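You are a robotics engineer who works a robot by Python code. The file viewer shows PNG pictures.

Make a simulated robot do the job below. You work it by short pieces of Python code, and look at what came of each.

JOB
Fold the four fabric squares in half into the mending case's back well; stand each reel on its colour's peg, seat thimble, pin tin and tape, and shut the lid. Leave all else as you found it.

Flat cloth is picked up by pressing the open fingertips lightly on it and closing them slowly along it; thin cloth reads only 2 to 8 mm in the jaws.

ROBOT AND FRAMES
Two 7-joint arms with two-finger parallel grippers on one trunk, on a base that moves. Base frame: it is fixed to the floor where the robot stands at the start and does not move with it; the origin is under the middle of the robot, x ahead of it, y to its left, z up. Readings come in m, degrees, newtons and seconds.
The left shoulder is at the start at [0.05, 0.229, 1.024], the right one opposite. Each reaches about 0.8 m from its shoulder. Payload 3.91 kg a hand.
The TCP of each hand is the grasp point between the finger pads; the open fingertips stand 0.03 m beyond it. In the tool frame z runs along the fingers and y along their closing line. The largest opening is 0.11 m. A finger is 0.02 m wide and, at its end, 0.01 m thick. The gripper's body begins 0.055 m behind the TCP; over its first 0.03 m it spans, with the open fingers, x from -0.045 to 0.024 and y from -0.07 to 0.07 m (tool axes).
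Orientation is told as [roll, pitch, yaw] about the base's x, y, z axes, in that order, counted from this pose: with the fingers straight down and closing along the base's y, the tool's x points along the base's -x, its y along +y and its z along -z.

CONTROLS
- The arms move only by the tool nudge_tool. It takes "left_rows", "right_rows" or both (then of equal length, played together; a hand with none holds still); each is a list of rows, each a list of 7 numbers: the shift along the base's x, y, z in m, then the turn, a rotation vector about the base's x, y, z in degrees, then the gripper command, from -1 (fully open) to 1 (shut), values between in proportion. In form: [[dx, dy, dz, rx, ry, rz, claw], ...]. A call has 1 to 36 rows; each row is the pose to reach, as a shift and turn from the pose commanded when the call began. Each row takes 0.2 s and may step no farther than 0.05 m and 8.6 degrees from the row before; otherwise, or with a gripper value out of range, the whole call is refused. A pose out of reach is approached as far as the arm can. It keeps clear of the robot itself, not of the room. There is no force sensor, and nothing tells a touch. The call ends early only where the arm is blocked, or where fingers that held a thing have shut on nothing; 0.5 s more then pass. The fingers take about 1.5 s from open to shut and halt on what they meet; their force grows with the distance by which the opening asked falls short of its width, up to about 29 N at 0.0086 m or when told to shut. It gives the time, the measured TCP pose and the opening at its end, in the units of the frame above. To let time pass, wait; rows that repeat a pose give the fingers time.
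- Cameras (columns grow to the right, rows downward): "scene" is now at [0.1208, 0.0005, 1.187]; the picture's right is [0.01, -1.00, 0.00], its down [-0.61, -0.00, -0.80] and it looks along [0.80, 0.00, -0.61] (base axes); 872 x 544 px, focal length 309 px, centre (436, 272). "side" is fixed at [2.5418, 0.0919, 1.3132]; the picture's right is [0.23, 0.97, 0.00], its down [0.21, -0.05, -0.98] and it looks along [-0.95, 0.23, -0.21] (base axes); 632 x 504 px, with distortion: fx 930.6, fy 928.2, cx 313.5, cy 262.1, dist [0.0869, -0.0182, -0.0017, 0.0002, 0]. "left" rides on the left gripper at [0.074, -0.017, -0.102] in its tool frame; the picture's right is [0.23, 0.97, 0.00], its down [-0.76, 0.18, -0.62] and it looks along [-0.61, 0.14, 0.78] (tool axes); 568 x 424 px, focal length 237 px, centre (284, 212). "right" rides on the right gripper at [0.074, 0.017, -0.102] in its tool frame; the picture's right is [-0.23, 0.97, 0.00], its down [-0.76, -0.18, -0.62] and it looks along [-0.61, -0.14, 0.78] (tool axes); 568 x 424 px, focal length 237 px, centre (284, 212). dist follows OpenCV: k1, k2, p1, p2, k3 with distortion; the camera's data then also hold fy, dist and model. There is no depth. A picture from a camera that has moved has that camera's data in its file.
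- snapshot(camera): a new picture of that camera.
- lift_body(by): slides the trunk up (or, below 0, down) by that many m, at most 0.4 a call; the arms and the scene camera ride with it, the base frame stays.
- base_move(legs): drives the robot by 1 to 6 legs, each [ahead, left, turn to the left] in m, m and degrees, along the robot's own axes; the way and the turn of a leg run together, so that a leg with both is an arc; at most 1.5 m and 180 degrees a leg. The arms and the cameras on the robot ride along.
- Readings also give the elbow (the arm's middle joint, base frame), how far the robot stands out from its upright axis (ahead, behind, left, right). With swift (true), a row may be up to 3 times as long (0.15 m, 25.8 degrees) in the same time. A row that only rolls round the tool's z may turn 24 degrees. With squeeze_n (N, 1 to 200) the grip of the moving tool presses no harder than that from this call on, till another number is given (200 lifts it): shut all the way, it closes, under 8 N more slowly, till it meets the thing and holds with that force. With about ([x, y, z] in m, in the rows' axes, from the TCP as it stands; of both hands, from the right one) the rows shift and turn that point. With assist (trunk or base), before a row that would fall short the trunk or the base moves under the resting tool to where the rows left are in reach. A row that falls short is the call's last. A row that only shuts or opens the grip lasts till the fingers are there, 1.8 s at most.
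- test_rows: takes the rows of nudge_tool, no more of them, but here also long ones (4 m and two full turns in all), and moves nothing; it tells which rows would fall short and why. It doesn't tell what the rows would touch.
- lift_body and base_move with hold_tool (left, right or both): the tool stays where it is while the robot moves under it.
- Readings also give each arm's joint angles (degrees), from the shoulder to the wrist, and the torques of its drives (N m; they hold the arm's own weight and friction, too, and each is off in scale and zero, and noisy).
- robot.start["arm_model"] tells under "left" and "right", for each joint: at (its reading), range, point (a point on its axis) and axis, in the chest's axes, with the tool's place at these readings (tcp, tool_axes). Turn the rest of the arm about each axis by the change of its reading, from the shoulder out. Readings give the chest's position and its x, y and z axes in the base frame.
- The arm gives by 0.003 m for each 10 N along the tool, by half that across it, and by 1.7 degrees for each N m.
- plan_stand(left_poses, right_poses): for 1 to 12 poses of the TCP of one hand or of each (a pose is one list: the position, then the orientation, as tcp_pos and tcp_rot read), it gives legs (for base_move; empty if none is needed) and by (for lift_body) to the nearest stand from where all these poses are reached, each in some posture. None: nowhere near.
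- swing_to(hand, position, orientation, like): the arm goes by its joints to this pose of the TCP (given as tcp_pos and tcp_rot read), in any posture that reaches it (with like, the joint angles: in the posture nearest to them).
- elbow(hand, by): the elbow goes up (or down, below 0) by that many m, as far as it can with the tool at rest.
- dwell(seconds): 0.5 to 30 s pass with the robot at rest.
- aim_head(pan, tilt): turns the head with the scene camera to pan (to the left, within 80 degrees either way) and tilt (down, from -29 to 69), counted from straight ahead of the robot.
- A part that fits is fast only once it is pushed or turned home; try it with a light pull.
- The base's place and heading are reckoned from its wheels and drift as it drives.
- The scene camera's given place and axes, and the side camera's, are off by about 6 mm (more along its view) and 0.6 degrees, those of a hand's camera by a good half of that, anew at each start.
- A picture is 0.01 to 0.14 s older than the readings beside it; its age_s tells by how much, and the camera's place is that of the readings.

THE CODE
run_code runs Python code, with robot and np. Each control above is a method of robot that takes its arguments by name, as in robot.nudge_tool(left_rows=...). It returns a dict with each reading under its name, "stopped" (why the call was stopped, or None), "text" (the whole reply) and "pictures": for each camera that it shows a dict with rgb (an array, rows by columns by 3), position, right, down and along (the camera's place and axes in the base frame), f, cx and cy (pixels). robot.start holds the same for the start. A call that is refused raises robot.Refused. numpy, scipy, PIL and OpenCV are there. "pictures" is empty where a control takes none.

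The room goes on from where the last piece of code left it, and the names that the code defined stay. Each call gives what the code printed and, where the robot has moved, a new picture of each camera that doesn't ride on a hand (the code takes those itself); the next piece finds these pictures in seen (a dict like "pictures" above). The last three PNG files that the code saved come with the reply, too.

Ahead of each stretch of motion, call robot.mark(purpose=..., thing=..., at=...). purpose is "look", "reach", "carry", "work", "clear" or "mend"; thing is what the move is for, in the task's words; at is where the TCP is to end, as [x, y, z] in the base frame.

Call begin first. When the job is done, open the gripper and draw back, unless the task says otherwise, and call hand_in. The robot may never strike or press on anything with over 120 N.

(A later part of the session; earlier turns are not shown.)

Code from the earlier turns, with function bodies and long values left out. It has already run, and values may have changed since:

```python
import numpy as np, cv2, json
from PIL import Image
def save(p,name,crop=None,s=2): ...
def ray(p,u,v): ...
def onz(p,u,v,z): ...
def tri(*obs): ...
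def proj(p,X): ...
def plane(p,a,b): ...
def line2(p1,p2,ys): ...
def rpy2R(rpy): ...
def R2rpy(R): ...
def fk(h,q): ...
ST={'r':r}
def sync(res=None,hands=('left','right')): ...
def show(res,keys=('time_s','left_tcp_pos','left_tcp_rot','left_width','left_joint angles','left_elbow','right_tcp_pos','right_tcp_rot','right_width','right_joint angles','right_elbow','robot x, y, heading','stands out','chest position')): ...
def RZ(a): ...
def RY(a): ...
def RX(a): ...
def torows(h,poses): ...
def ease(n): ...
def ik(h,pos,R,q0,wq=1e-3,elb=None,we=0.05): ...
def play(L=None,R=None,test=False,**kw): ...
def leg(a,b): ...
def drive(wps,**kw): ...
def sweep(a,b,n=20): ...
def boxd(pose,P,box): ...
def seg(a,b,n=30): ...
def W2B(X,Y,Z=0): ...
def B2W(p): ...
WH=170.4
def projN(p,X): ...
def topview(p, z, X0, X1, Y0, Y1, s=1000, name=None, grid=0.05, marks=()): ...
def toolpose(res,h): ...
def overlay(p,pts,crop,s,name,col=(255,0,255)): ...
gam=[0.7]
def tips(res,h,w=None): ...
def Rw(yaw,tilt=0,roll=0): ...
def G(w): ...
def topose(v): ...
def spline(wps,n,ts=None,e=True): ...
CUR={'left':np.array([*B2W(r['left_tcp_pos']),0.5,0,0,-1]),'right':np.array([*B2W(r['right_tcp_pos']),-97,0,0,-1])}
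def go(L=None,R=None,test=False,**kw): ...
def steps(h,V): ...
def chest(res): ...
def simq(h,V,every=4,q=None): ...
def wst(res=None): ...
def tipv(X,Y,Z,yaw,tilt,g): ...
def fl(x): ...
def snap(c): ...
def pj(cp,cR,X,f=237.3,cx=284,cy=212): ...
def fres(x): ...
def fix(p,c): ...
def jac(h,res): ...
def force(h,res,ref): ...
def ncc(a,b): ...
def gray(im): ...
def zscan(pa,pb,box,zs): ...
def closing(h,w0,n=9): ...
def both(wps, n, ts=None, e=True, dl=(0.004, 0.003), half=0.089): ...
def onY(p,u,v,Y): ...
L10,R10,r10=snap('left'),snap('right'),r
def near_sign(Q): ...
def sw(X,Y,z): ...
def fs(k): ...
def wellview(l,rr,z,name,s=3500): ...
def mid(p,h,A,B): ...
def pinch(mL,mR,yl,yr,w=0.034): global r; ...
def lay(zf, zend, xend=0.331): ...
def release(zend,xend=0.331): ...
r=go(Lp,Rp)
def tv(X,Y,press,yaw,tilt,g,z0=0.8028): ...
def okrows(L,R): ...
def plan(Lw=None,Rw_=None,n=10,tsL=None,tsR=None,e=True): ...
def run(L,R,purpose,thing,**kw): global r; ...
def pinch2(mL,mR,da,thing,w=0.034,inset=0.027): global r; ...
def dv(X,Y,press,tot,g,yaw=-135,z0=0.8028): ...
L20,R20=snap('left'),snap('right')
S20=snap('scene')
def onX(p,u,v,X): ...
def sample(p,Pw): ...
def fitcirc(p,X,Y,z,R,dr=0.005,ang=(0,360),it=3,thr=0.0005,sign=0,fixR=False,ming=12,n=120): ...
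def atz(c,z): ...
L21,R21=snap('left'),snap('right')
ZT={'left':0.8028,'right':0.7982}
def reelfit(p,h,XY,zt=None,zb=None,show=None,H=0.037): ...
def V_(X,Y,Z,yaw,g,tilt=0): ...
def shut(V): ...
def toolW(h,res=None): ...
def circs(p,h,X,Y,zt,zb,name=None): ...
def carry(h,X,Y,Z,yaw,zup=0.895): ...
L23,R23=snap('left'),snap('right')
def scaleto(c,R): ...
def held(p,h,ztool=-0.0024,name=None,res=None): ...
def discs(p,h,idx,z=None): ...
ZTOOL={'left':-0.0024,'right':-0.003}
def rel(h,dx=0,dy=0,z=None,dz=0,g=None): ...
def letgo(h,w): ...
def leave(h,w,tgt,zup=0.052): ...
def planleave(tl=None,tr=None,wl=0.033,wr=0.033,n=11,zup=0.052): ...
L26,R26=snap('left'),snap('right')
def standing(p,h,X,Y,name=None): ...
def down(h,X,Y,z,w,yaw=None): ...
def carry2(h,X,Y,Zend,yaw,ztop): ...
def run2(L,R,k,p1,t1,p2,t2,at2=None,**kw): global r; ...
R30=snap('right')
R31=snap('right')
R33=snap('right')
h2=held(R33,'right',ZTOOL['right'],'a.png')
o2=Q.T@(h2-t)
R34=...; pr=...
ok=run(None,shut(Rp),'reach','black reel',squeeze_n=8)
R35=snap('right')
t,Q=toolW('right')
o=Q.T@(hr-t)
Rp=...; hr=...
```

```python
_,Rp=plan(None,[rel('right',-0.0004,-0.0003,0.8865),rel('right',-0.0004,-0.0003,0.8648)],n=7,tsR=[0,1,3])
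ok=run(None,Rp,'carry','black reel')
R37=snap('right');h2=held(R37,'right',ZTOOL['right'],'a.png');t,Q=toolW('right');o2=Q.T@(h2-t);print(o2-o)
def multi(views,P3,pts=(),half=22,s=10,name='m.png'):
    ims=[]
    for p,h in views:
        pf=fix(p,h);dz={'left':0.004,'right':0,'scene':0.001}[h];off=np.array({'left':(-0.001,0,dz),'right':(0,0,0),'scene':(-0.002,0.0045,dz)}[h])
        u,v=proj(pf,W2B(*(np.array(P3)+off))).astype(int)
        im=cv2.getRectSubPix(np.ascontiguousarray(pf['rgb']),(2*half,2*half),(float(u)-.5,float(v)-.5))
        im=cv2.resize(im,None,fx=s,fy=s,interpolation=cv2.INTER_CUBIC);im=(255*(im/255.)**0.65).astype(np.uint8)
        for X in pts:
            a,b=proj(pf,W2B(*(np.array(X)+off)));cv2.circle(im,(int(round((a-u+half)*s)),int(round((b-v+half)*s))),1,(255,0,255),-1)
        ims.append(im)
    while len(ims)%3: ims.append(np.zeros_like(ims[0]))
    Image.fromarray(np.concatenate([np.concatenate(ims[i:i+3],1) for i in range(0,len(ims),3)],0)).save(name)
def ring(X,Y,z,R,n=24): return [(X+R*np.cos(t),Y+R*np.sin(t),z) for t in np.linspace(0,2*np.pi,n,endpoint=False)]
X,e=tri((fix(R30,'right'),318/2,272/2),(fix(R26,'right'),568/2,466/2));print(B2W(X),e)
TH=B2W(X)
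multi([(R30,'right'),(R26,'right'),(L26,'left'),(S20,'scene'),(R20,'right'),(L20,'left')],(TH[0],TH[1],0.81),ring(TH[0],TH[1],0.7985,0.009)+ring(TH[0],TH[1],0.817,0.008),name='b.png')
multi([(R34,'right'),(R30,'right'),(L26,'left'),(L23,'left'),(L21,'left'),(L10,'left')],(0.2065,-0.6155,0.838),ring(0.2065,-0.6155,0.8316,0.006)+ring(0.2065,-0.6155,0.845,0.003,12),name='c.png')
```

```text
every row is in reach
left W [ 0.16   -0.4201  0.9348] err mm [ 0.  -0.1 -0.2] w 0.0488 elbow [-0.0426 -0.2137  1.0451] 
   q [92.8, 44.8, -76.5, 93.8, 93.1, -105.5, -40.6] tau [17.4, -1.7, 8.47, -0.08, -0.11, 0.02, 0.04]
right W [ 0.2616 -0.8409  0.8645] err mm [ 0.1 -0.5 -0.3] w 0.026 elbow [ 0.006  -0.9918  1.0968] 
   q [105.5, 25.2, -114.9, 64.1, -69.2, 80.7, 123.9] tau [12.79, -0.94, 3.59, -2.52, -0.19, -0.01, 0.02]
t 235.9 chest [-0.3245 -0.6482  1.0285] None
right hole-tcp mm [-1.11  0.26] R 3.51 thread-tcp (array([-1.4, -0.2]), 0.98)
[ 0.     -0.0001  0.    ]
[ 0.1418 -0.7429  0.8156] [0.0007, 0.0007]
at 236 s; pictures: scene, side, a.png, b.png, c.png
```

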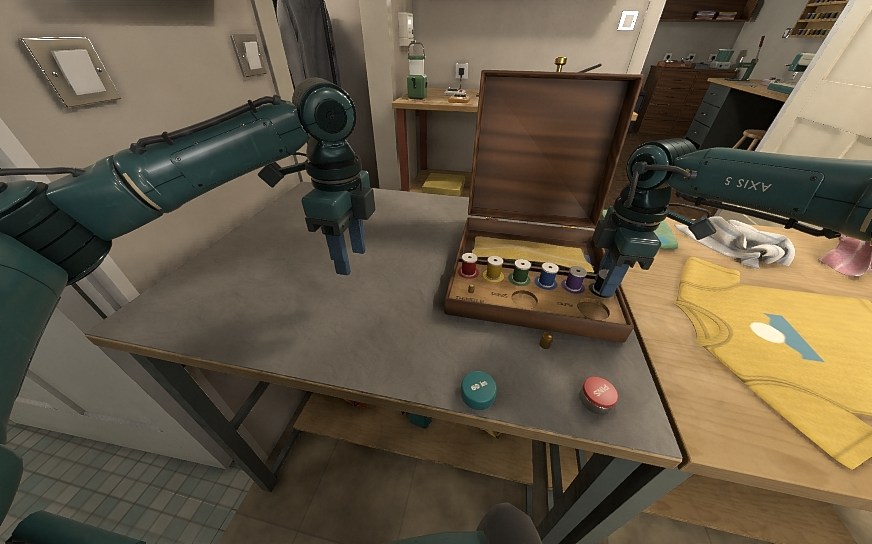

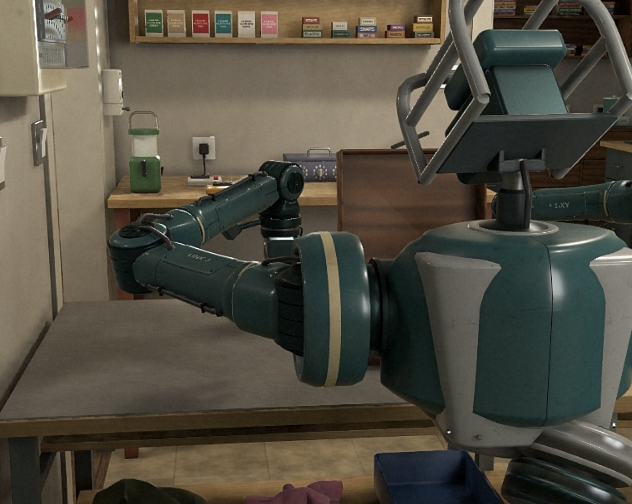

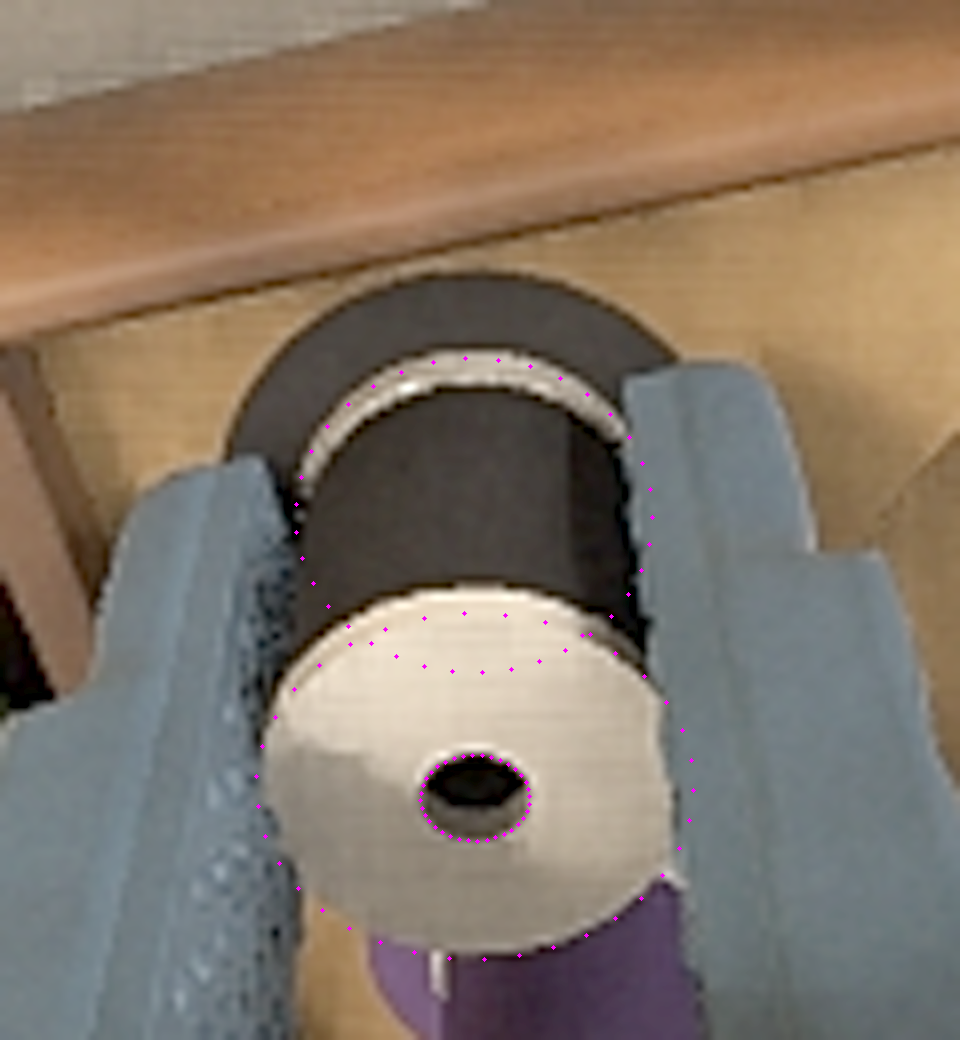

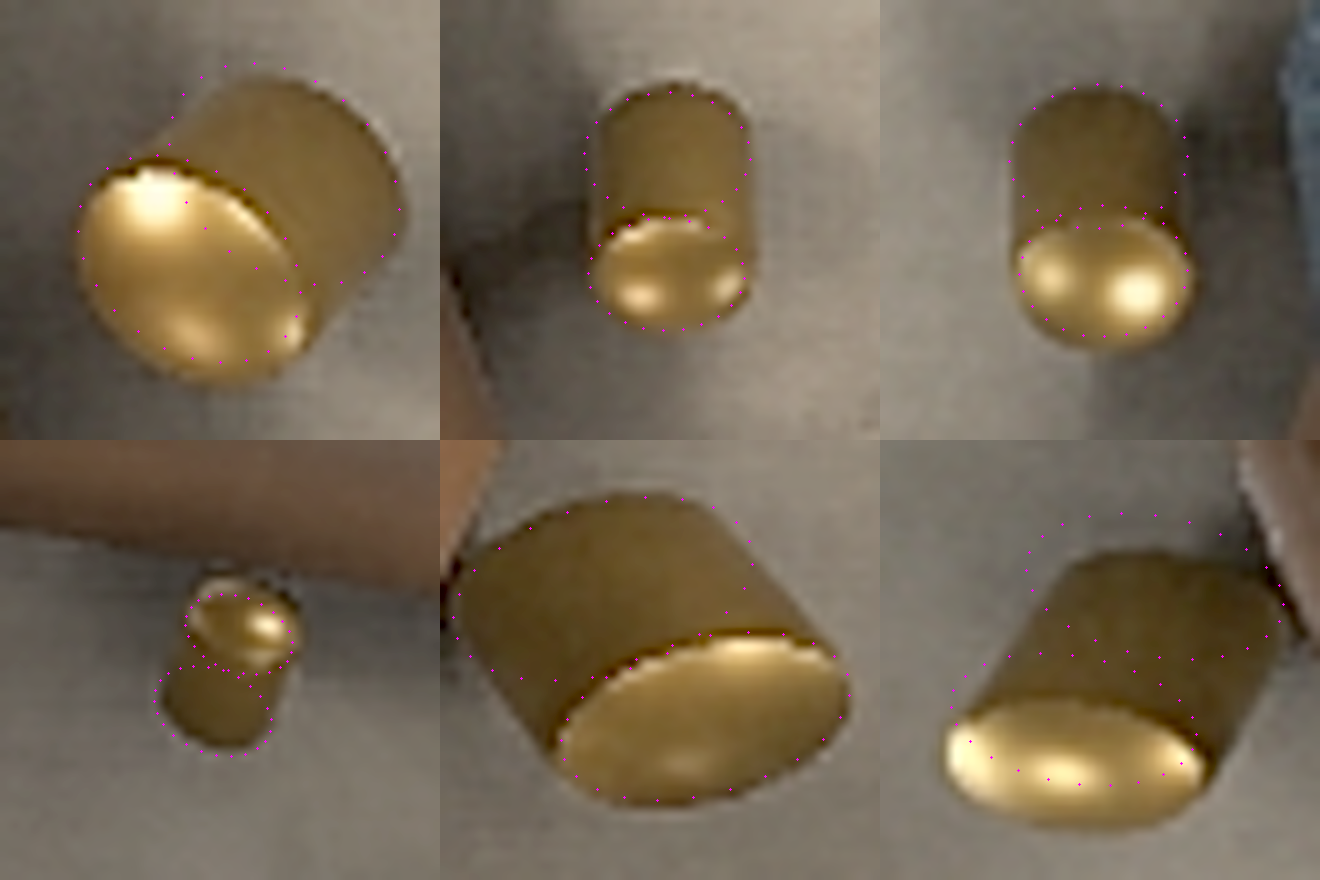

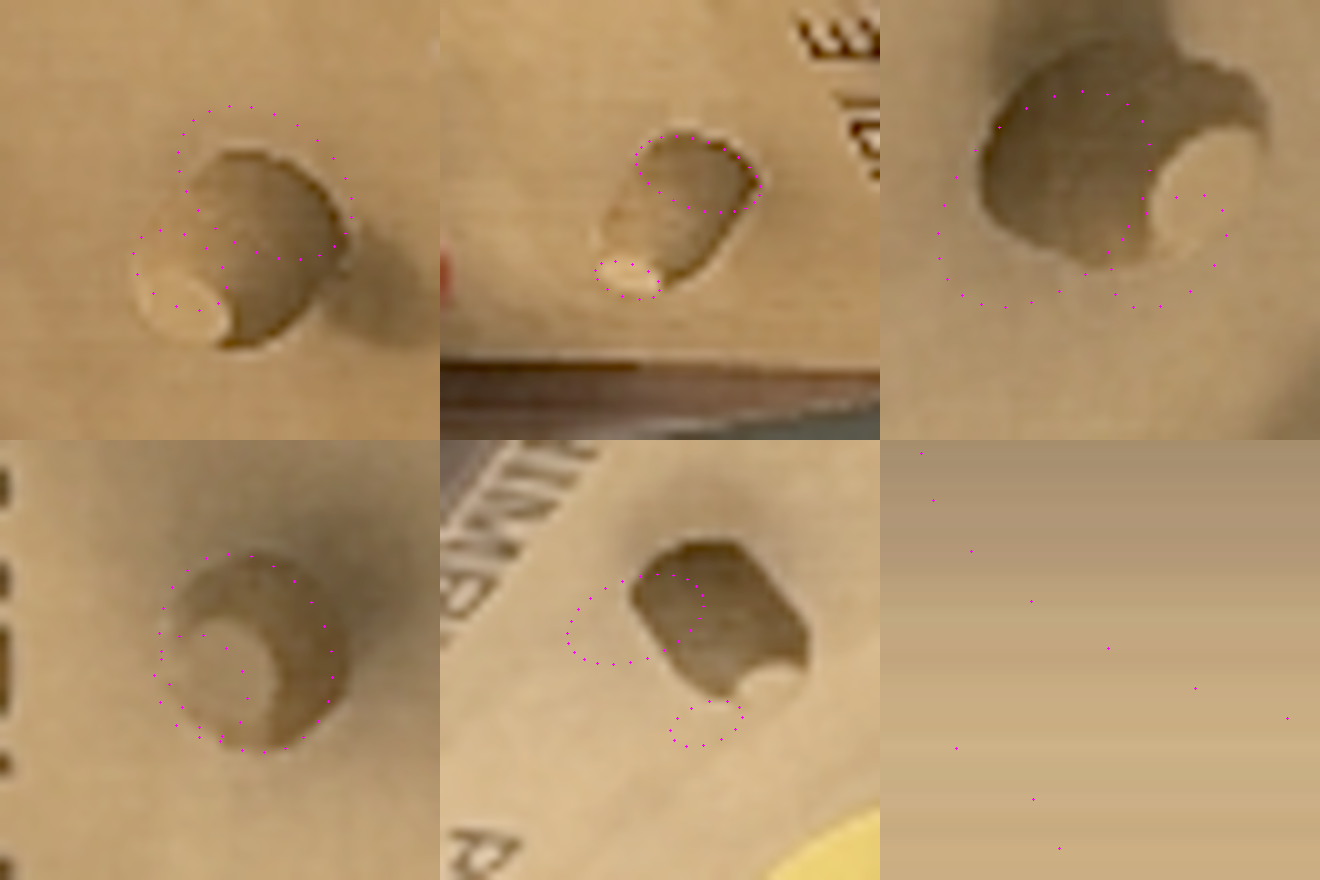

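```python
def cf(nm,p,h,X,Y,z,R,**k):
    c=fitcirc(fix(p,h),X,Y,z,R,**k)
    if c: print(nm,np.round([c['X'],c['Y'],c['z'],c['R']],4),round(c['n'],2),'cam',c['cam'].round(3))
    return c
# tin top
T=[cf('tin',p,'right',0.052,-0.80,0.827,0.02,dr=0.007,ming=8,thr=0.0004) for p in (R30,R26,R21)]
for z in(0.821,0.824,0.827,0.83): print(z,[atz(c,z).round(4) for c in T if c])
P_=[cf('tape',R34,'right',0.035,-0.645,0.818,0.022,dr=0.007,ming=6,thr=0.0004),cf('tape',R30,'right',0.035,-0.645,0.818,0.022,dr=0.007,ming=6,thr=0.0004)]
RP=cf('pins recess',R23,'right',0.208,-0.707,0.8316,0.0225,dr=0.004,ming=3,thr=0.0004)
RP=cf('pins recess',R30,'right',0.208,-0.707,0.8316,0.0225,dr=0.004,ming=3,thr=0.0004)
RP=cf('pins recess',L20,'left',0.208,-0.709,0.835,0.0225,dr=0.004,ming=3,thr=0.0004)
RT=cf('tape recess',R23,'right',0.208,-0.817,0.8316,0.025,dr=0.004,ming=3,thr=0.0004)
RT=cf('tape recess',R20,'right',0.208,-0.817,0.8316,0.025,dr=0.004,ming=3,thr=0.0004)
multi([(R30,'right'),(R26,'right'),(R21,'right'),(S20,'scene')],(0.052,-0.80,0.815),ring(0.052,-0.80,0.7985,0.02)+ring(0.052,-0.80,0.827,0.02),half=44,s=5,name='a.png')
multi([(R34,'right'),(R30,'right'),(L26,'left'),(S20,'scene')],(0.035,-0.645,0.81),ring(0.035,-0.645,0.7985,0.022)+ring(0.035,-0.645,0.818,0.022),half=44,s=5,name='b.png')
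multi([(R30,'right'),(L26,'left'),(L20,'left'),(L23,'left'),(S20,'scene'),(R20,'right')],(0.208,-0.707,0.83),ring(0.208,-0.707,0.8316,0.0222)+ring(0.208,-0.707,0.8216,0.0222),half=44,s=5,name='c.png')
```

```text
tin [ 0.0572 -0.8034  0.827   0.0204] 0.78 cam [ 0.048 -0.813  0.992]
tin [ 0.0588 -0.8075  0.827   0.0201] 0.8 cam [ 0.103 -0.909  0.992]
tin [ 0.04   -0.8033  0.827   0.0261] 0.2 cam [ 0.111 -0.963  0.992]
0.821 [array([ 0.0575, -0.803 ,  0.0211]), array([ 0.0572, -0.8038,  0.0208]), array([ 0.0374, -0.7975,  0.0271])]
0.824 [array([ 0.0573, -0.8032,  0.0207]), array([ 0.058 , -0.8057,  0.0205]), array([ 0.0387, -0.8004,  0.0266])]
0.827 [array([ 0.0572, -0.8034,  0.0204]), array([ 0.0588, -0.8075,  0.0201]), array([ 0.04  , -0.8033,  0.0261])]
0.83 [array([ 0.057 , -0.8036,  0.02  ]), array([ 0.0596, -0.8094,  0.0197]), array([ 0.0412, -0.8062,  0.0257])]
tape [ 0.0323 -0.6444  0.818   0.0229] 0.58 cam [ 0.104 -0.683  0.992]
tape [ 0.0328 -0.6447  0.818   0.0233] 0.6 cam [ 0.048 -0.813  0.992]
pins recess [ 0.2094 -0.709   0.8316  0.0217] 0.58 cam [ 0.243 -0.867  1.021]
pins recess [ 0.2066 -0.707   0.8316  0.022 ] 0.83 cam [ 0.048 -0.813  0.992]
pins recess [ 0.2086 -0.7082  0.835   0.0224] 0.91 cam [ 0.262 -0.558  1.028]
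tape recess [ 0.2084 -0.8191  0.8316  0.0251] 0.97 cam [ 0.243 -0.867  1.021]
tape recess [ 0.2092 -0.8195  0.8316  0.025 ] 0.99 cam [ 0.261 -0.888  1.022]
at 236 s; pictures: a.png, b.png, c.png
```

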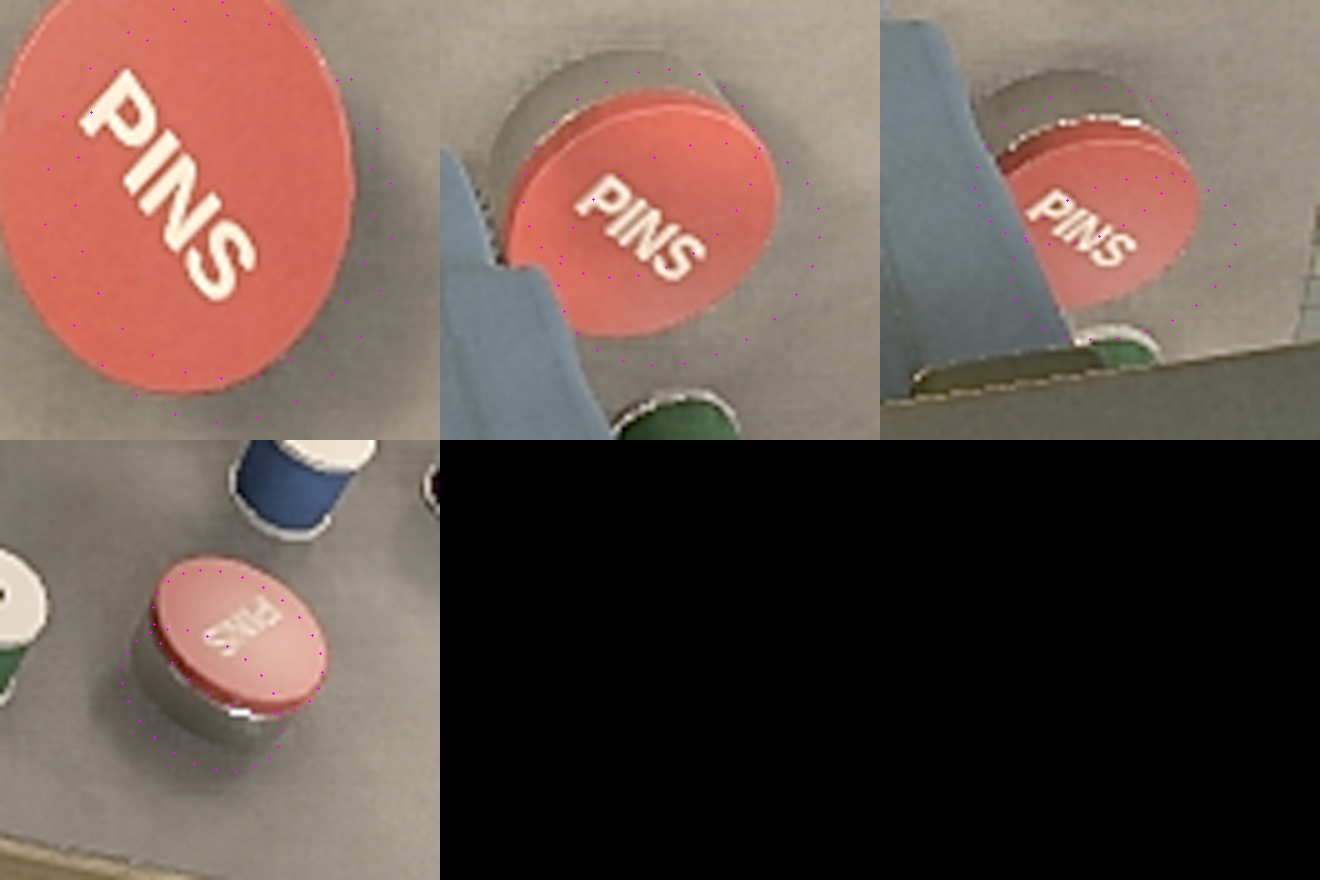

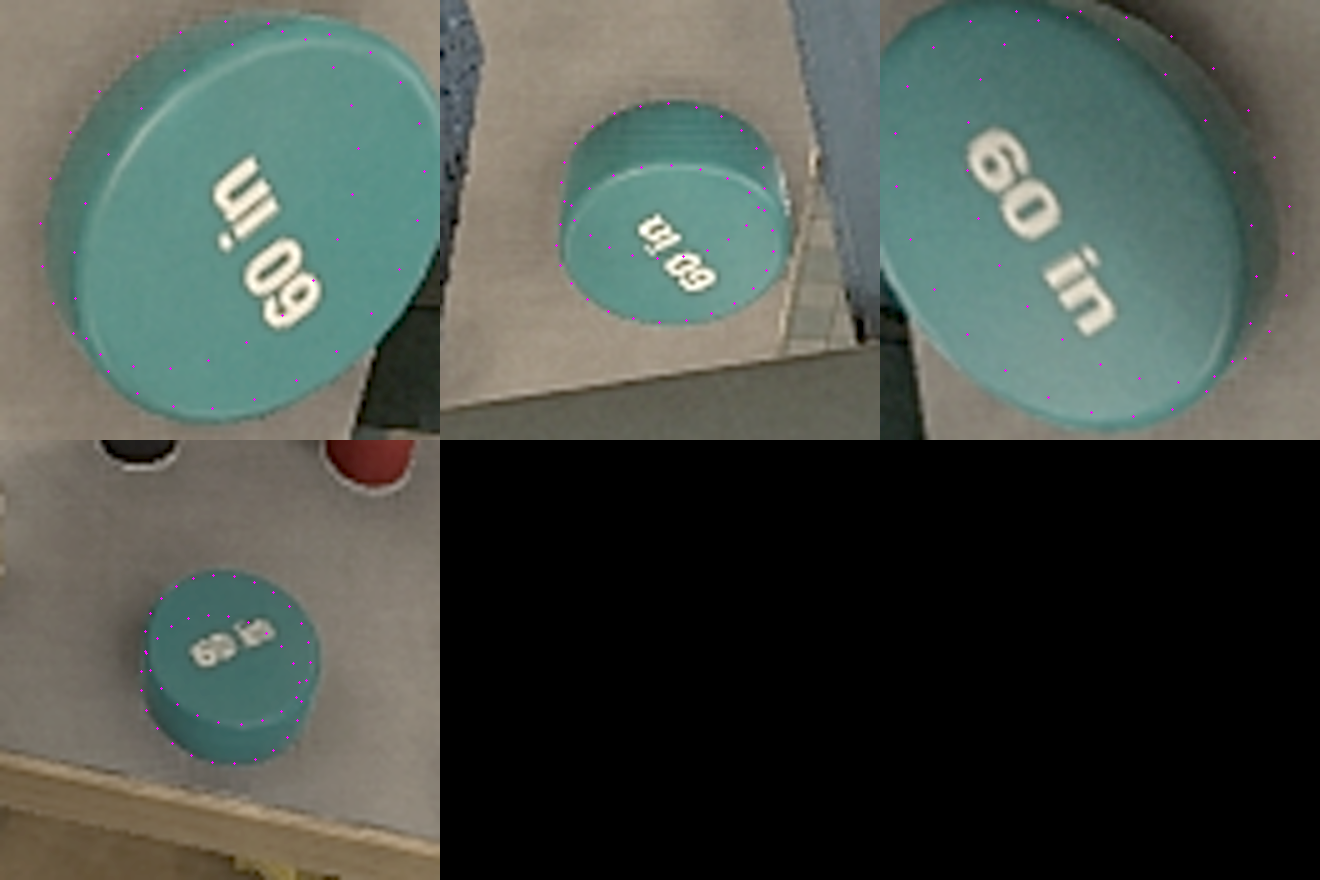

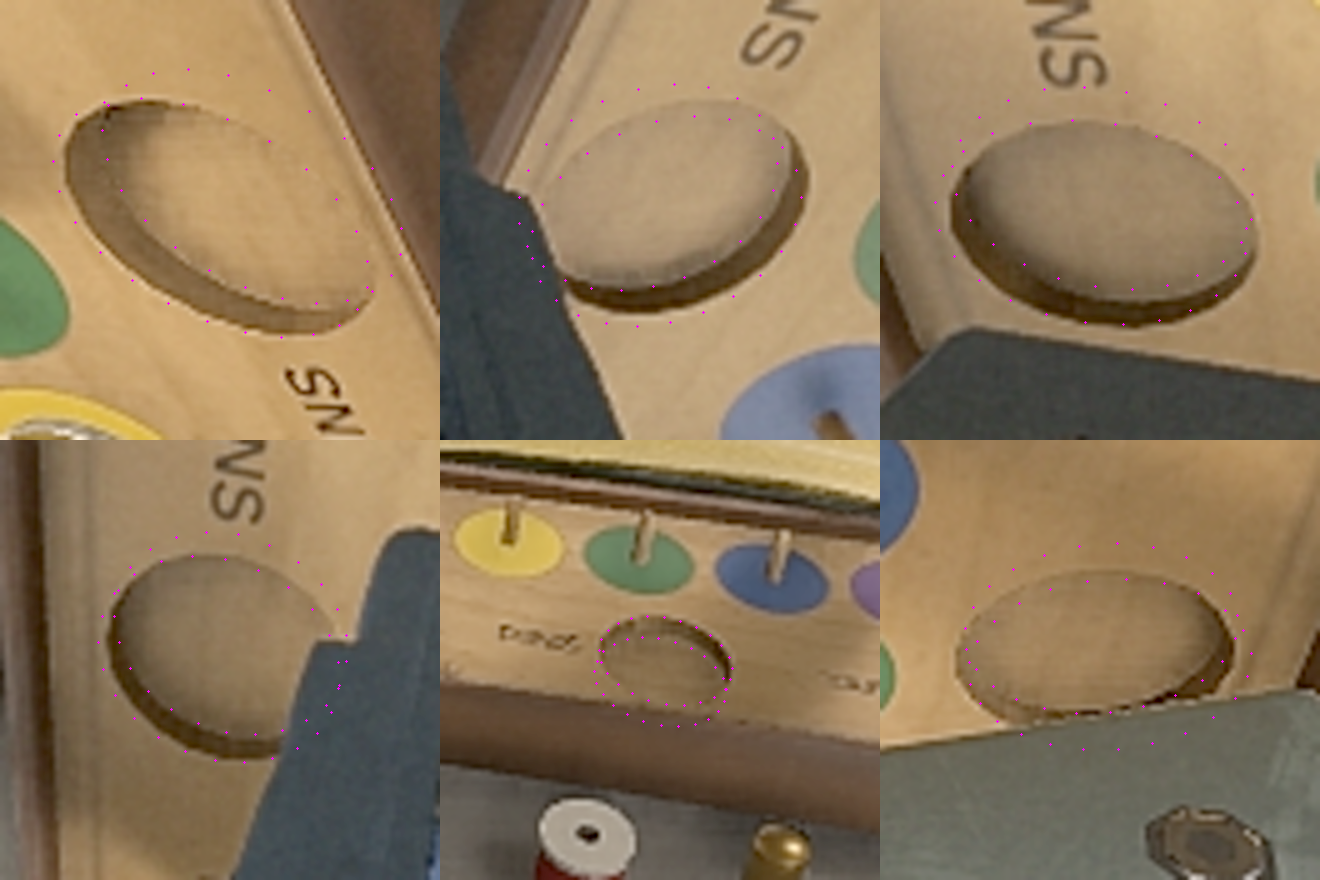

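```python
a=letgo('right',0.033);sv=CUR['right'].copy();CUR['right']=a[-1];c=CUR['right']
tg=V_(0.1415,-0.7428,0.883,-180,G(0.03))
_,Rp=plan(None,[rel('right',dz=0.032),V_(c[0]-0.012,c[1]+0.008,0.915,-264,G(0.033)),V_(0.19,-0.785,0.913,-222,G(0.032)),tg],n=14,tsR=[0,2,4,9,14],e=False)
CUR['right']=sv;Rp=a+Rp;print(len(Rp));simq('right',Rp,6)
run2(None,Rp,1,'clear','black reel','reach','thimble')
R38=snap('right');save(R38,'a.png',None,2)
```

```text
18
r 5 [ 111.   26. -113.   67.  -68.   85.  120.] 0.0 elbow [-0.0027 -0.996   1.122 ]
r 11 [ 112.   29. -109.   85.  -70.   84.   93.] 0.0 elbow [-0.0099 -1.0085  1.126 ]
r 17 [ 108.   28. -106.   96.  -75.   82.   65.] 0.0 elbow [-0.0029 -1.0037  1.112 ]
every row is in reach
left W [ 0.16   -0.4202  0.9348] err mm [ 0.  -0.2 -0.2] w 0.0488 elbow [-0.0426 -0.2137  1.0451] 
   q [92.9, 44.8, -76.5, 93.8, 93.1, -105.5, -40.6] tau [17.0, -1.44, 8.57, -0.16, -0.13, 0.0, 0.07]
right W [ 0.1419 -0.743   0.8835] err mm [ 0.4 -0.2  0.5] w 0.0299 elbow [-0.0037 -1.0023  1.1139] 
   q [108.9, 27.5, -106.6, 95.5, -73.8, 81.2, 64.4] tau [11.13, -0.53, 4.2, -2.29, -0.21, 0.0, -0.07]
t 240.5 chest [-0.3246 -0.6482  1.0281] None
at 240 s; pictures: scene, side, a.png
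```

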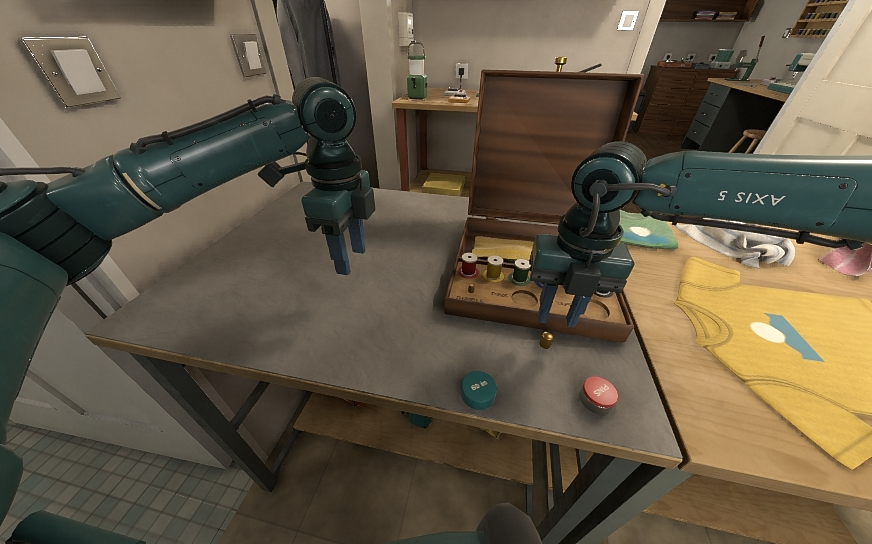

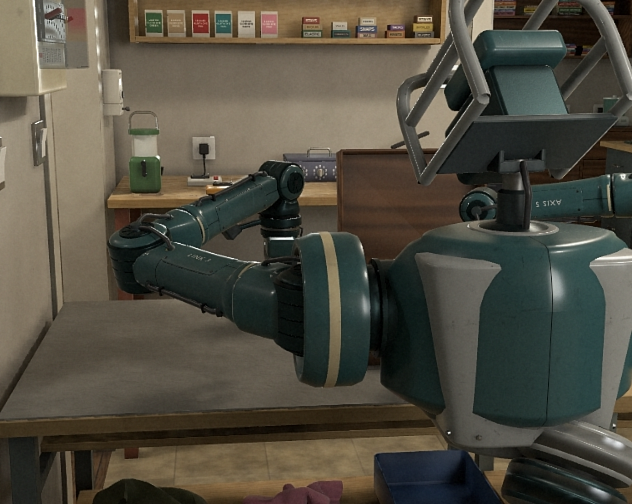

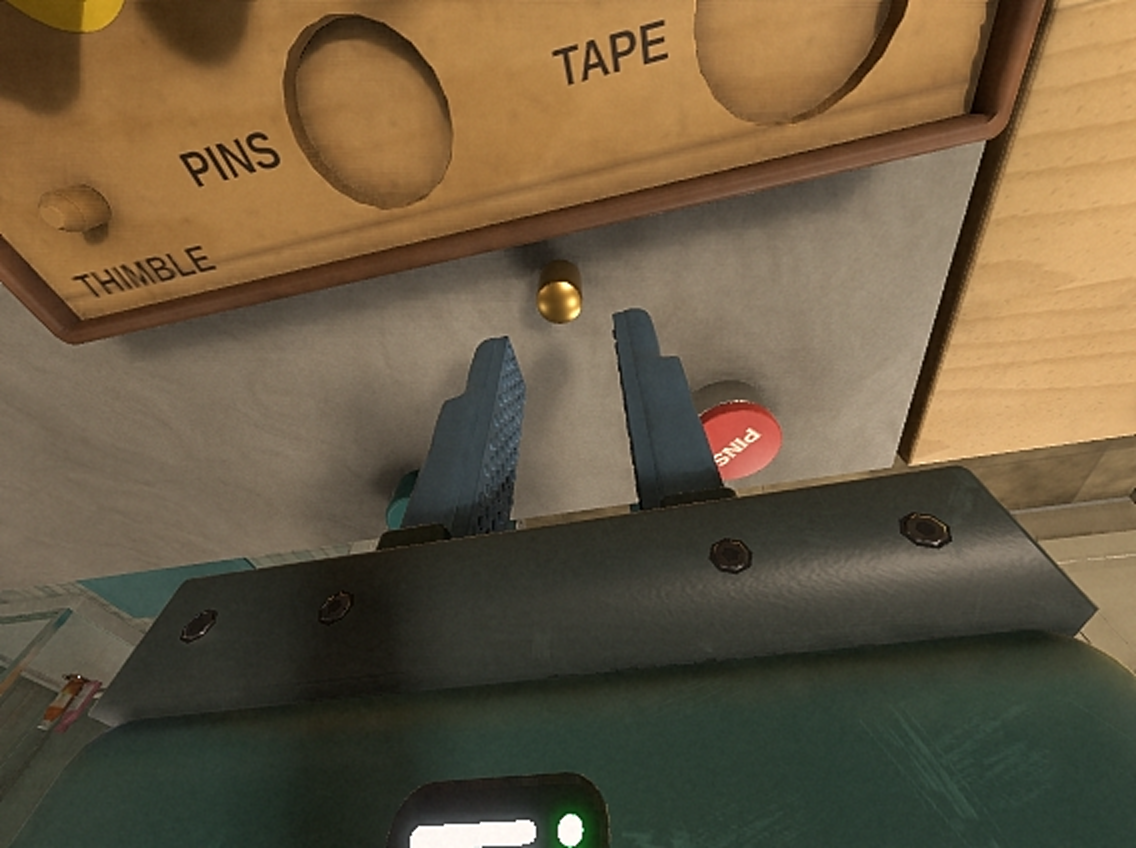

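```python
Rf=fix(R38,'right')
cb=cf('base',R38,'right',0.1415,-0.740,0.799,0.0088,dr=0.003,ming=3,thr=0.0003,ang=(-85,85),fixR=True)
cb2=cf('base',R38,'right',0.1415,-0.740,0.799,0.0088,dr=0.003,ming=3,thr=0.0003,ang=(-100,100))
ct=cf('top',R38,'right',0.1415,-0.740,0.8185,0.0085,dr=0.003,ming=3,thr=0.0003,ang=(80,280))
cf('pins',R38,'right',0.2085,-0.707,0.8316,0.022,dr=0.004,ming=3,thr=0.0004)
cf('tape',R38,'right',0.2085,-0.818,0.8316,0.025,dr=0.004,ming=3,thr=0.0004)
X0,Y0=cb['X'],cb['Y']
overlay(Rf,[W2B(*q) for q in ring(X0,Y0,0.799,0.0088)+ring(X0,Y0,0.8185,0.0085)],(250,115,310,175),14,'a.png')
topview(Rf,0.8316,0.16,0.25,-0.74,-0.58,7000,name='b.png',grid=0.01);print(toolW('right')[0])
```

```text
base [ 0.1428 -0.7409  0.799   0.0088] 0.82 cam [ 0.214 -0.761  0.982]
base [ 0.1435 -0.7409  0.799   0.0082] 0.78 cam [ 0.214 -0.761  0.982]
top [ 0.1424 -0.7405  0.8185  0.0081] 0.73 cam [ 0.214 -0.761  0.982]
pins [ 0.2101 -0.7049  0.8316  0.022 ] 0.98 cam [ 0.214 -0.761  0.982]
tape [ 0.2094 -0.816   0.8316  0.0252] 0.48 cam [ 0.214 -0.761  0.982]
[ 0.1419 -0.743   0.8835]
at 240 s; pictures: a.png, b.png
```

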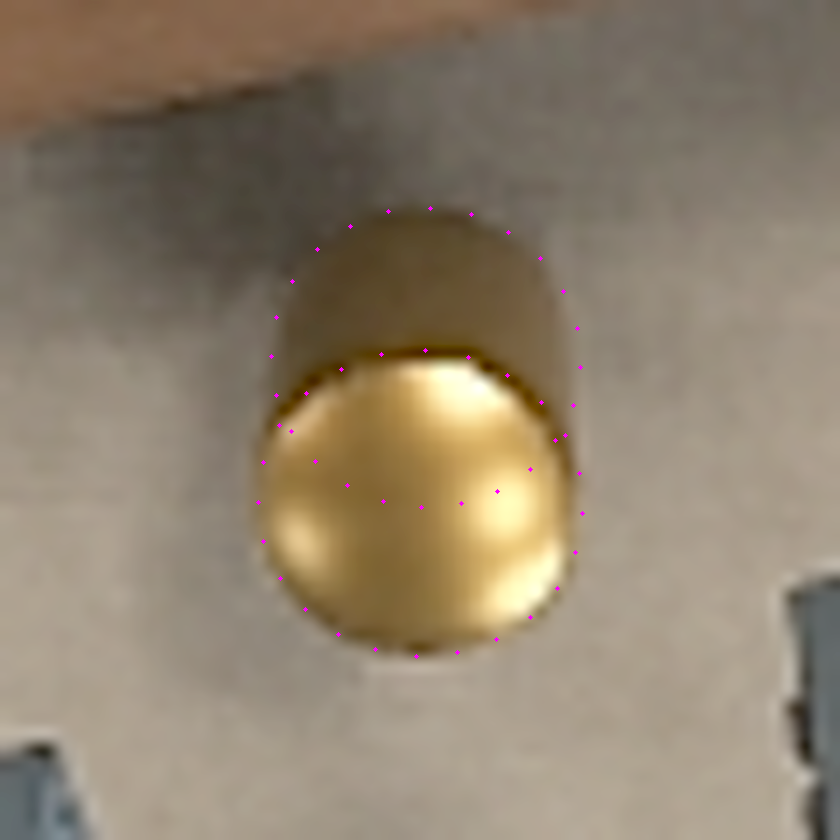

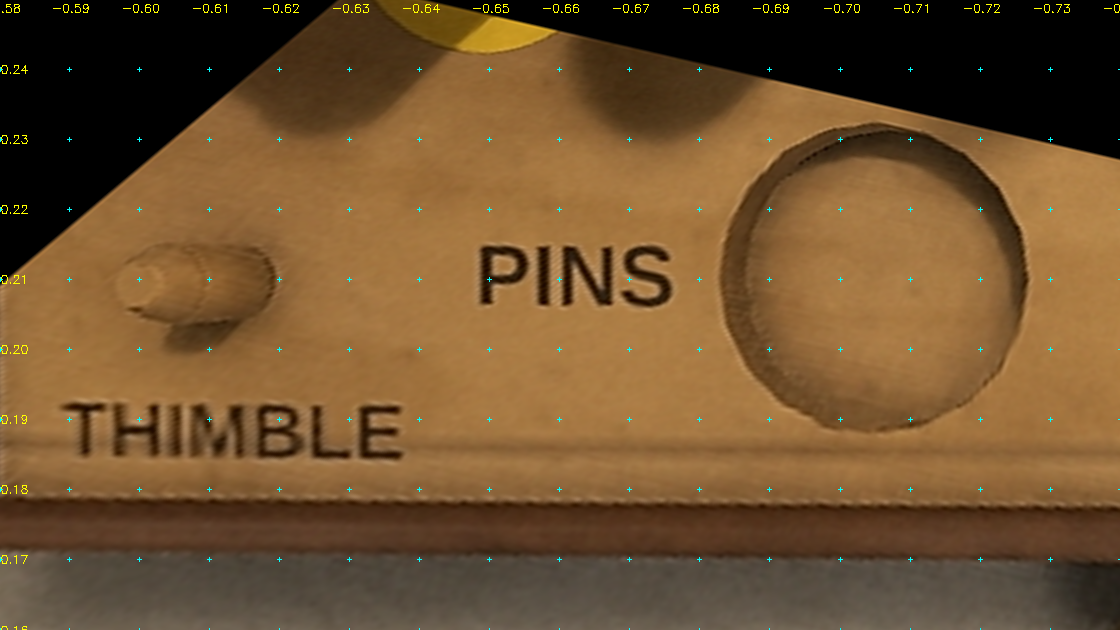

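```python
_,Rp=plan(None,down('right',0.1425,-0.7396,0.8307,0.028),n=5)
ok=run(None,shut(Rp),'reach','thimble',squeeze_n=8)
R39=snap('right');r39=ST['r'];save(R39,'a.png',(225,110,345,240),8)
if ok and 0.012<r['right_width']<0.019:
    _,Rp=plan(None,carry2('right',0.2085,-0.6128,0.903,-180,0.912),n=12)
    run(None,Rp,'carry','thimble')
    R40=snap('right');save(R40,'b.png',(200,70,370,240),6)
```

```text
every row is in reach
left W [ 0.16   -0.4201  0.9348] err mm [ 0.  -0.1 -0.2] w 0.0488 elbow [-0.0425 -0.2139  1.044 ] 
   q [92.9, 44.8, -76.5, 93.8, 93.1, -105.6, -40.6] tau [17.23, -1.82, 8.32, 0.08, -0.12, 0.0, 0.06]
right W [ 0.1427 -0.7403  0.831 ] err mm [ 0.2 -0.7  0.3] w 0.0167 elbow [ 0.005  -0.9978  1.0888] 
   q [103.7, 26.6, -109.3, 95.6, -78.6, 76.3, 65.6] tau [11.12, -1.08, 4.66, -1.6, -0.18, 0.04, 0.01]
t 243.0 chest [-0.3246 -0.6482  1.028 ] None
every row is in reach
left W [ 0.16   -0.4202  0.9348] err mm [ 0.  -0.2 -0.2] w 0.0488 elbow [-0.0428 -0.2137  1.0449] 
   q [92.9, 44.8, -76.5, 93.8, 93.1, -105.5, -40.6] tau [17.14, -1.16, 8.09, -0.01, -0.12, 0.02, 0.04]
right W [ 0.2083 -0.6127  0.9029] err mm [-0.2  0.1 -0.1] w 0.0167 elbow [ 0.0267 -0.8512  1.1029] 
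   q [104.7, -1.1, -103.4, 57.3, -70.3, 87.0, 56.2] tau [12.87, 1.27, 3.24, -2.42, -0.25, -0.07, 0.07]
t 245.9 chest [-0.3246 -0.6482  1.0285] None
at 246 s; pictures: scene, side, a.png, b.png
```

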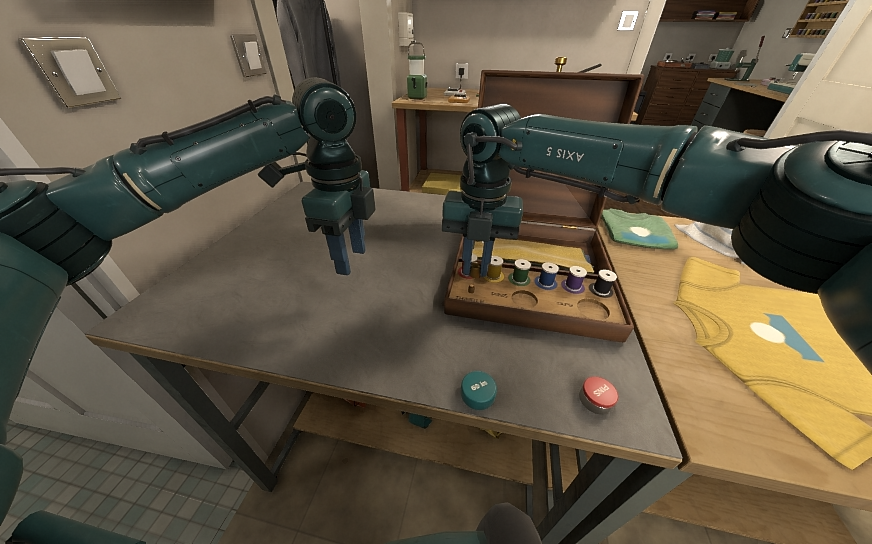

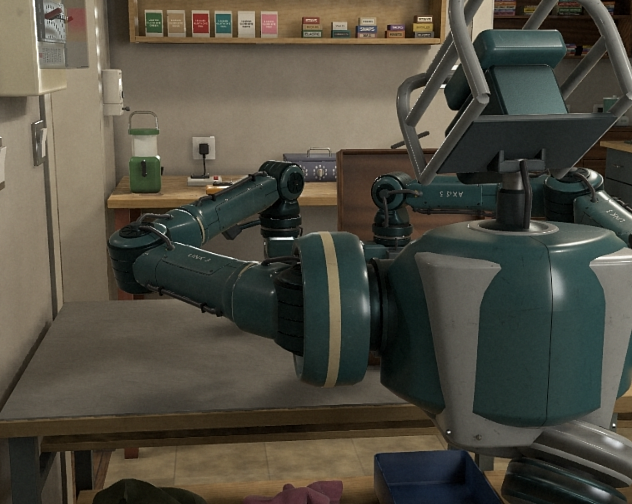

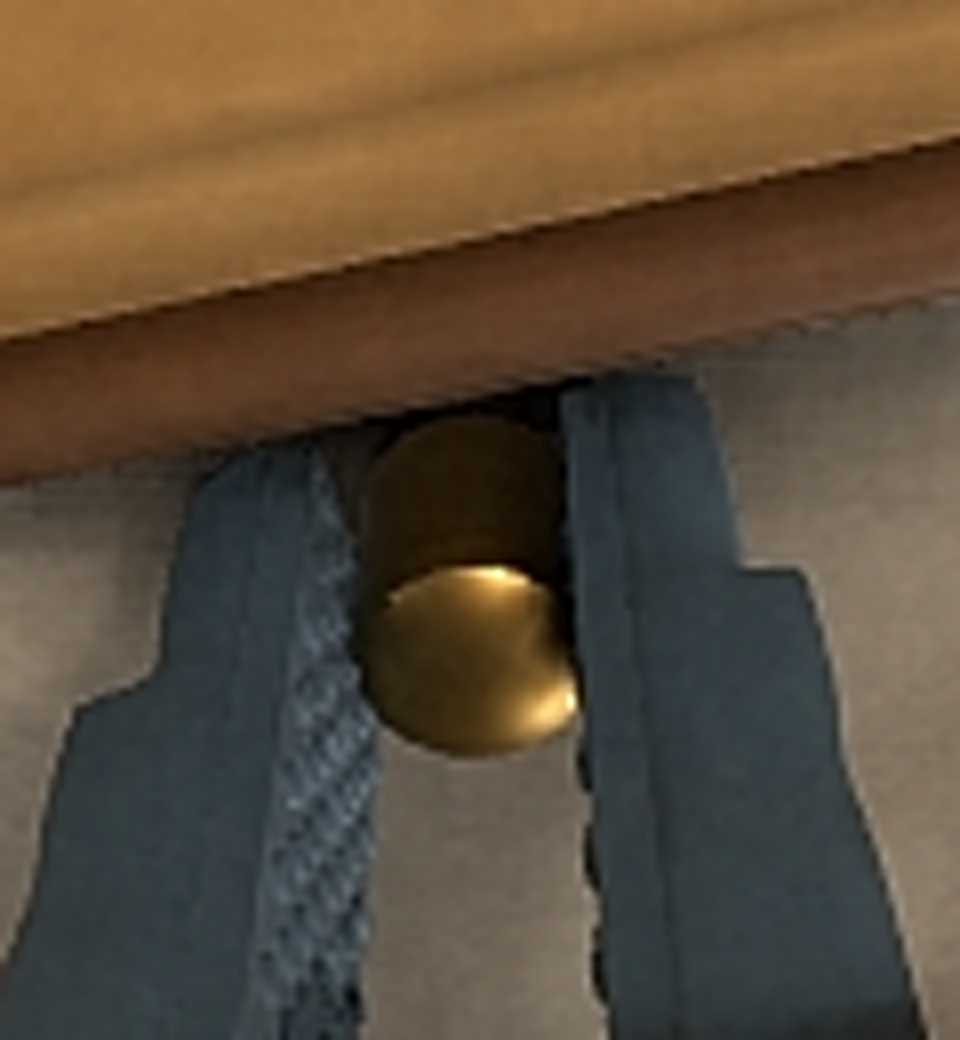

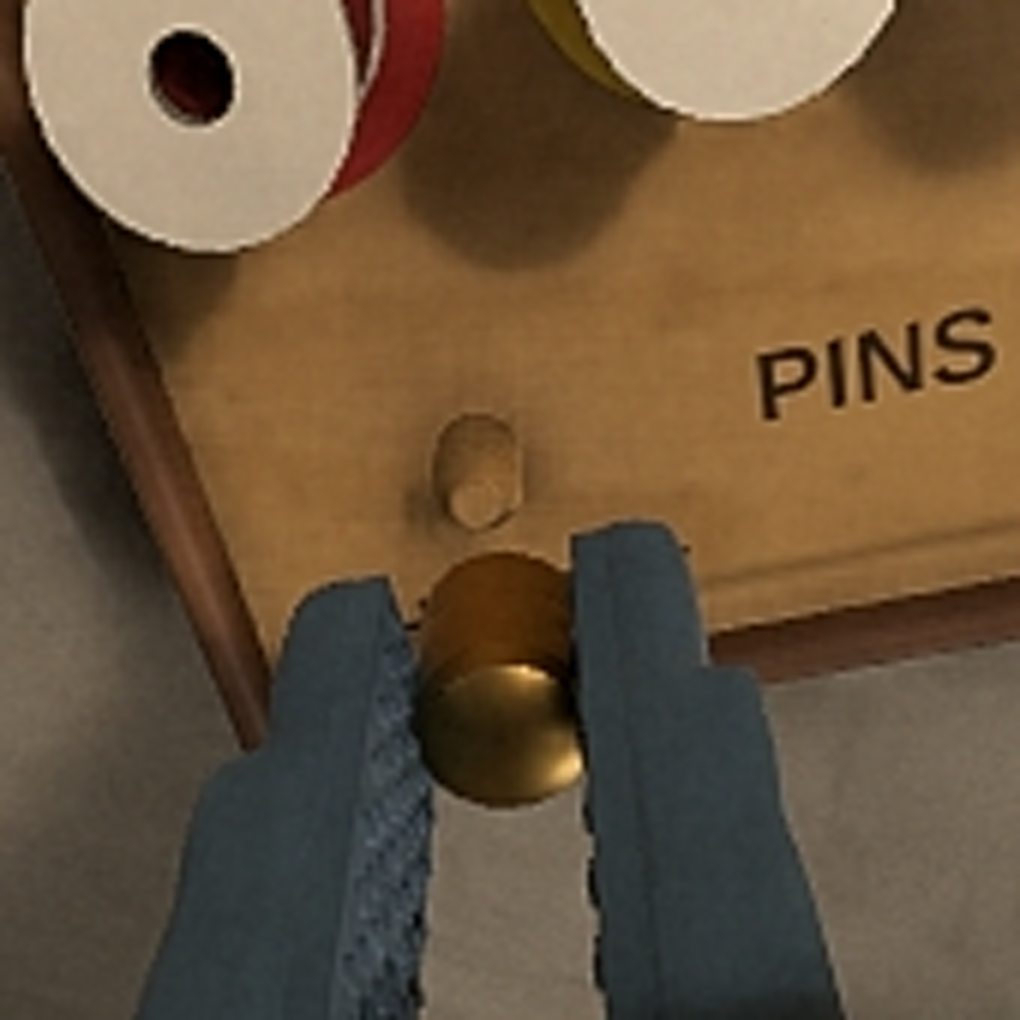

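```python
t,Q=toolW('right');print(t,Q[:,2]);Rf=fix(R40,'right')
zb=t[2]-0.0322
tb=cf('th base',R40,'right',t[0],t[1]-0.001,zb,0.0084,dr=0.003,ming=2,thr=0.0003,ang=(-95,65),fixR=True)
tt=cf('th top',R40,'right',t[0],t[1]-0.001,zb+0.0195,0.0083,dr=0.003,ming=3,thr=0.0003,ang=(90,260))
pb=cf('peg base',R40,'right',0.2085,-0.611,0.8318,0.0057,dr=0.0025,ming=2,thr=0.0003,ang=(-100,70),fixR=True)
pt=B2W(onz(Rf,200+476/6,70+504/6,0.8455));print('peg top',pt)
hr=cf('red hole',R40,'right',0.261,-0.601,0.8672,0.0035,dr=0.003,sign=1,ming=4,thr=0.0003)
cf('pins',R40,'right',0.2085,-0.706,0.8316,0.022,dr=0.004,ming=3,thr=0.0004)
overlay(Rf,[W2B(*q) for q in ring(tb['X'],tb['Y'],zb,0.0084)+ring(tb['X'],tb['Y'],zb+0.0195,0.0083)+ring(pb['X'],pb['Y'],0.8318,0.0057)+ring(pb['X'],pb['Y'],0.8455,0.0033,12)],(245,125,325,215),11,'a.png')
```

```text
[ 0.2083 -0.6127  0.9029] [-0.0017 -0.0035 -1.    ]
th base [ 0.2085 -0.6136  0.8707  0.0084] 0.82 cam [ 0.281 -0.63   1.001]
th top [ 0.2074 -0.6135  0.8902  0.0082] 0.83 cam [ 0.281 -0.63   1.001]
peg base [ 0.2107 -0.611   0.8318  0.0057] 0.95 cam [ 0.281 -0.63   1.001]
peg top [ 0.211  -0.6109  0.8455]
red hole [ 0.2633 -0.5993  0.8672  0.0035] 1.0 cam [ 0.281 -0.63   1.001]
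pins [ 0.2111 -0.7029  0.8316  0.0222] 1.0 cam [ 0.281 -0.63   1.001]
at 246 s; pictures: a.png
```

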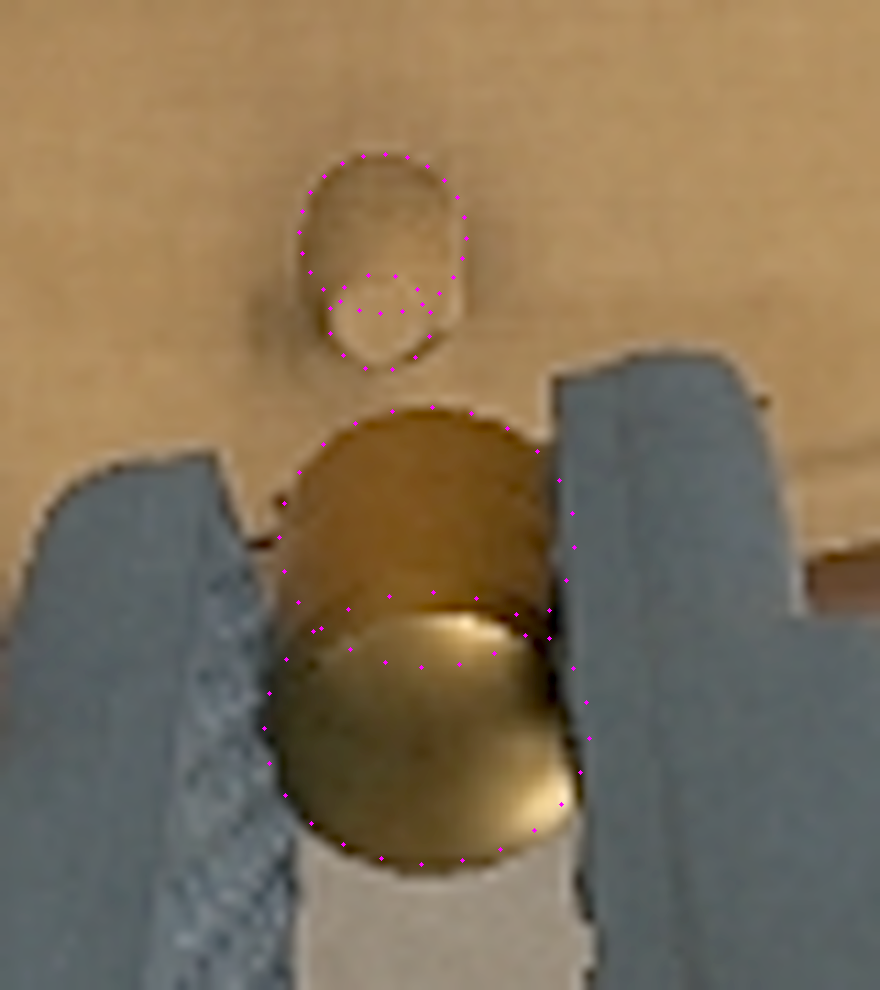

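```python
dx,dy=0.0024,0.0026
_,Rp=plan(None,[rel('right',dx,dy,0.884),rel('right',dx,dy,0.864)],n=8,tsR=[0,1,2.6])
ok=run(None,Rp,'carry','thimble')
R41=snap('right');t,Q=toolW('right');print(t);zb=t[2]-0.0322
tb2=cf('th base',R41,'right',t[0],t[1]-0.001,zb,0.0084,dr=0.003,ming=2,thr=0.0003,ang=(-95,65),fixR=True)
tt2=cf('th top',R41,'right',t[0],t[1]-0.001,zb+0.0195,0.0083,dr=0.003,ming=3,thr=0.0003,ang=(90,260))
cf('pins',R41,'right',0.211,-0.703,0.8316,0.022,dr=0.004,ming=3,thr=0.0004)
gam[0]=0.65;overlay(fix(R41,'right'),[],(245,125,325,215),11,'a.png')
```

```text
every row is in reach
left W [ 0.16   -0.4201  0.9348] err mm [ 0.  -0.1 -0.2] w 0.0488 elbow [-0.0428 -0.2137  1.0449] 
   q [92.8, 44.8, -76.5, 93.8, 93.1, -105.5, -40.6] tau [17.26, -1.57, 8.27, -0.11, -0.09, 0.01, 0.05]
right W [ 0.2114 -0.6104  0.8638] err mm [ 0.5 -0.2 -0.2] w 0.0167 elbow [ 0.0304 -0.8485  1.0828] 
   q [101.1, -1.6, -105.2, 57.3, -72.3, 83.5, 56.4] tau [12.54, 0.18, 3.37, -2.28, -0.25, -0.08, -0.01]
t 247.8 chest [-0.3246 -0.6482  1.0285] None
[ 0.2114 -0.6104  0.8638]
th base [ 0.211  -0.6113  0.8316  0.0084] 0.89 cam [ 0.283 -0.628  0.963]
th top [ 0.2099 -0.6112  0.8511  0.0082] 0.53 cam [ 0.283 -0.628  0.963]
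pins [ 0.2108 -0.7023  0.8316  0.0222] 0.97 cam [ 0.283 -0.628  0.963]
at 248 s; pictures: scene, side, a.png
```

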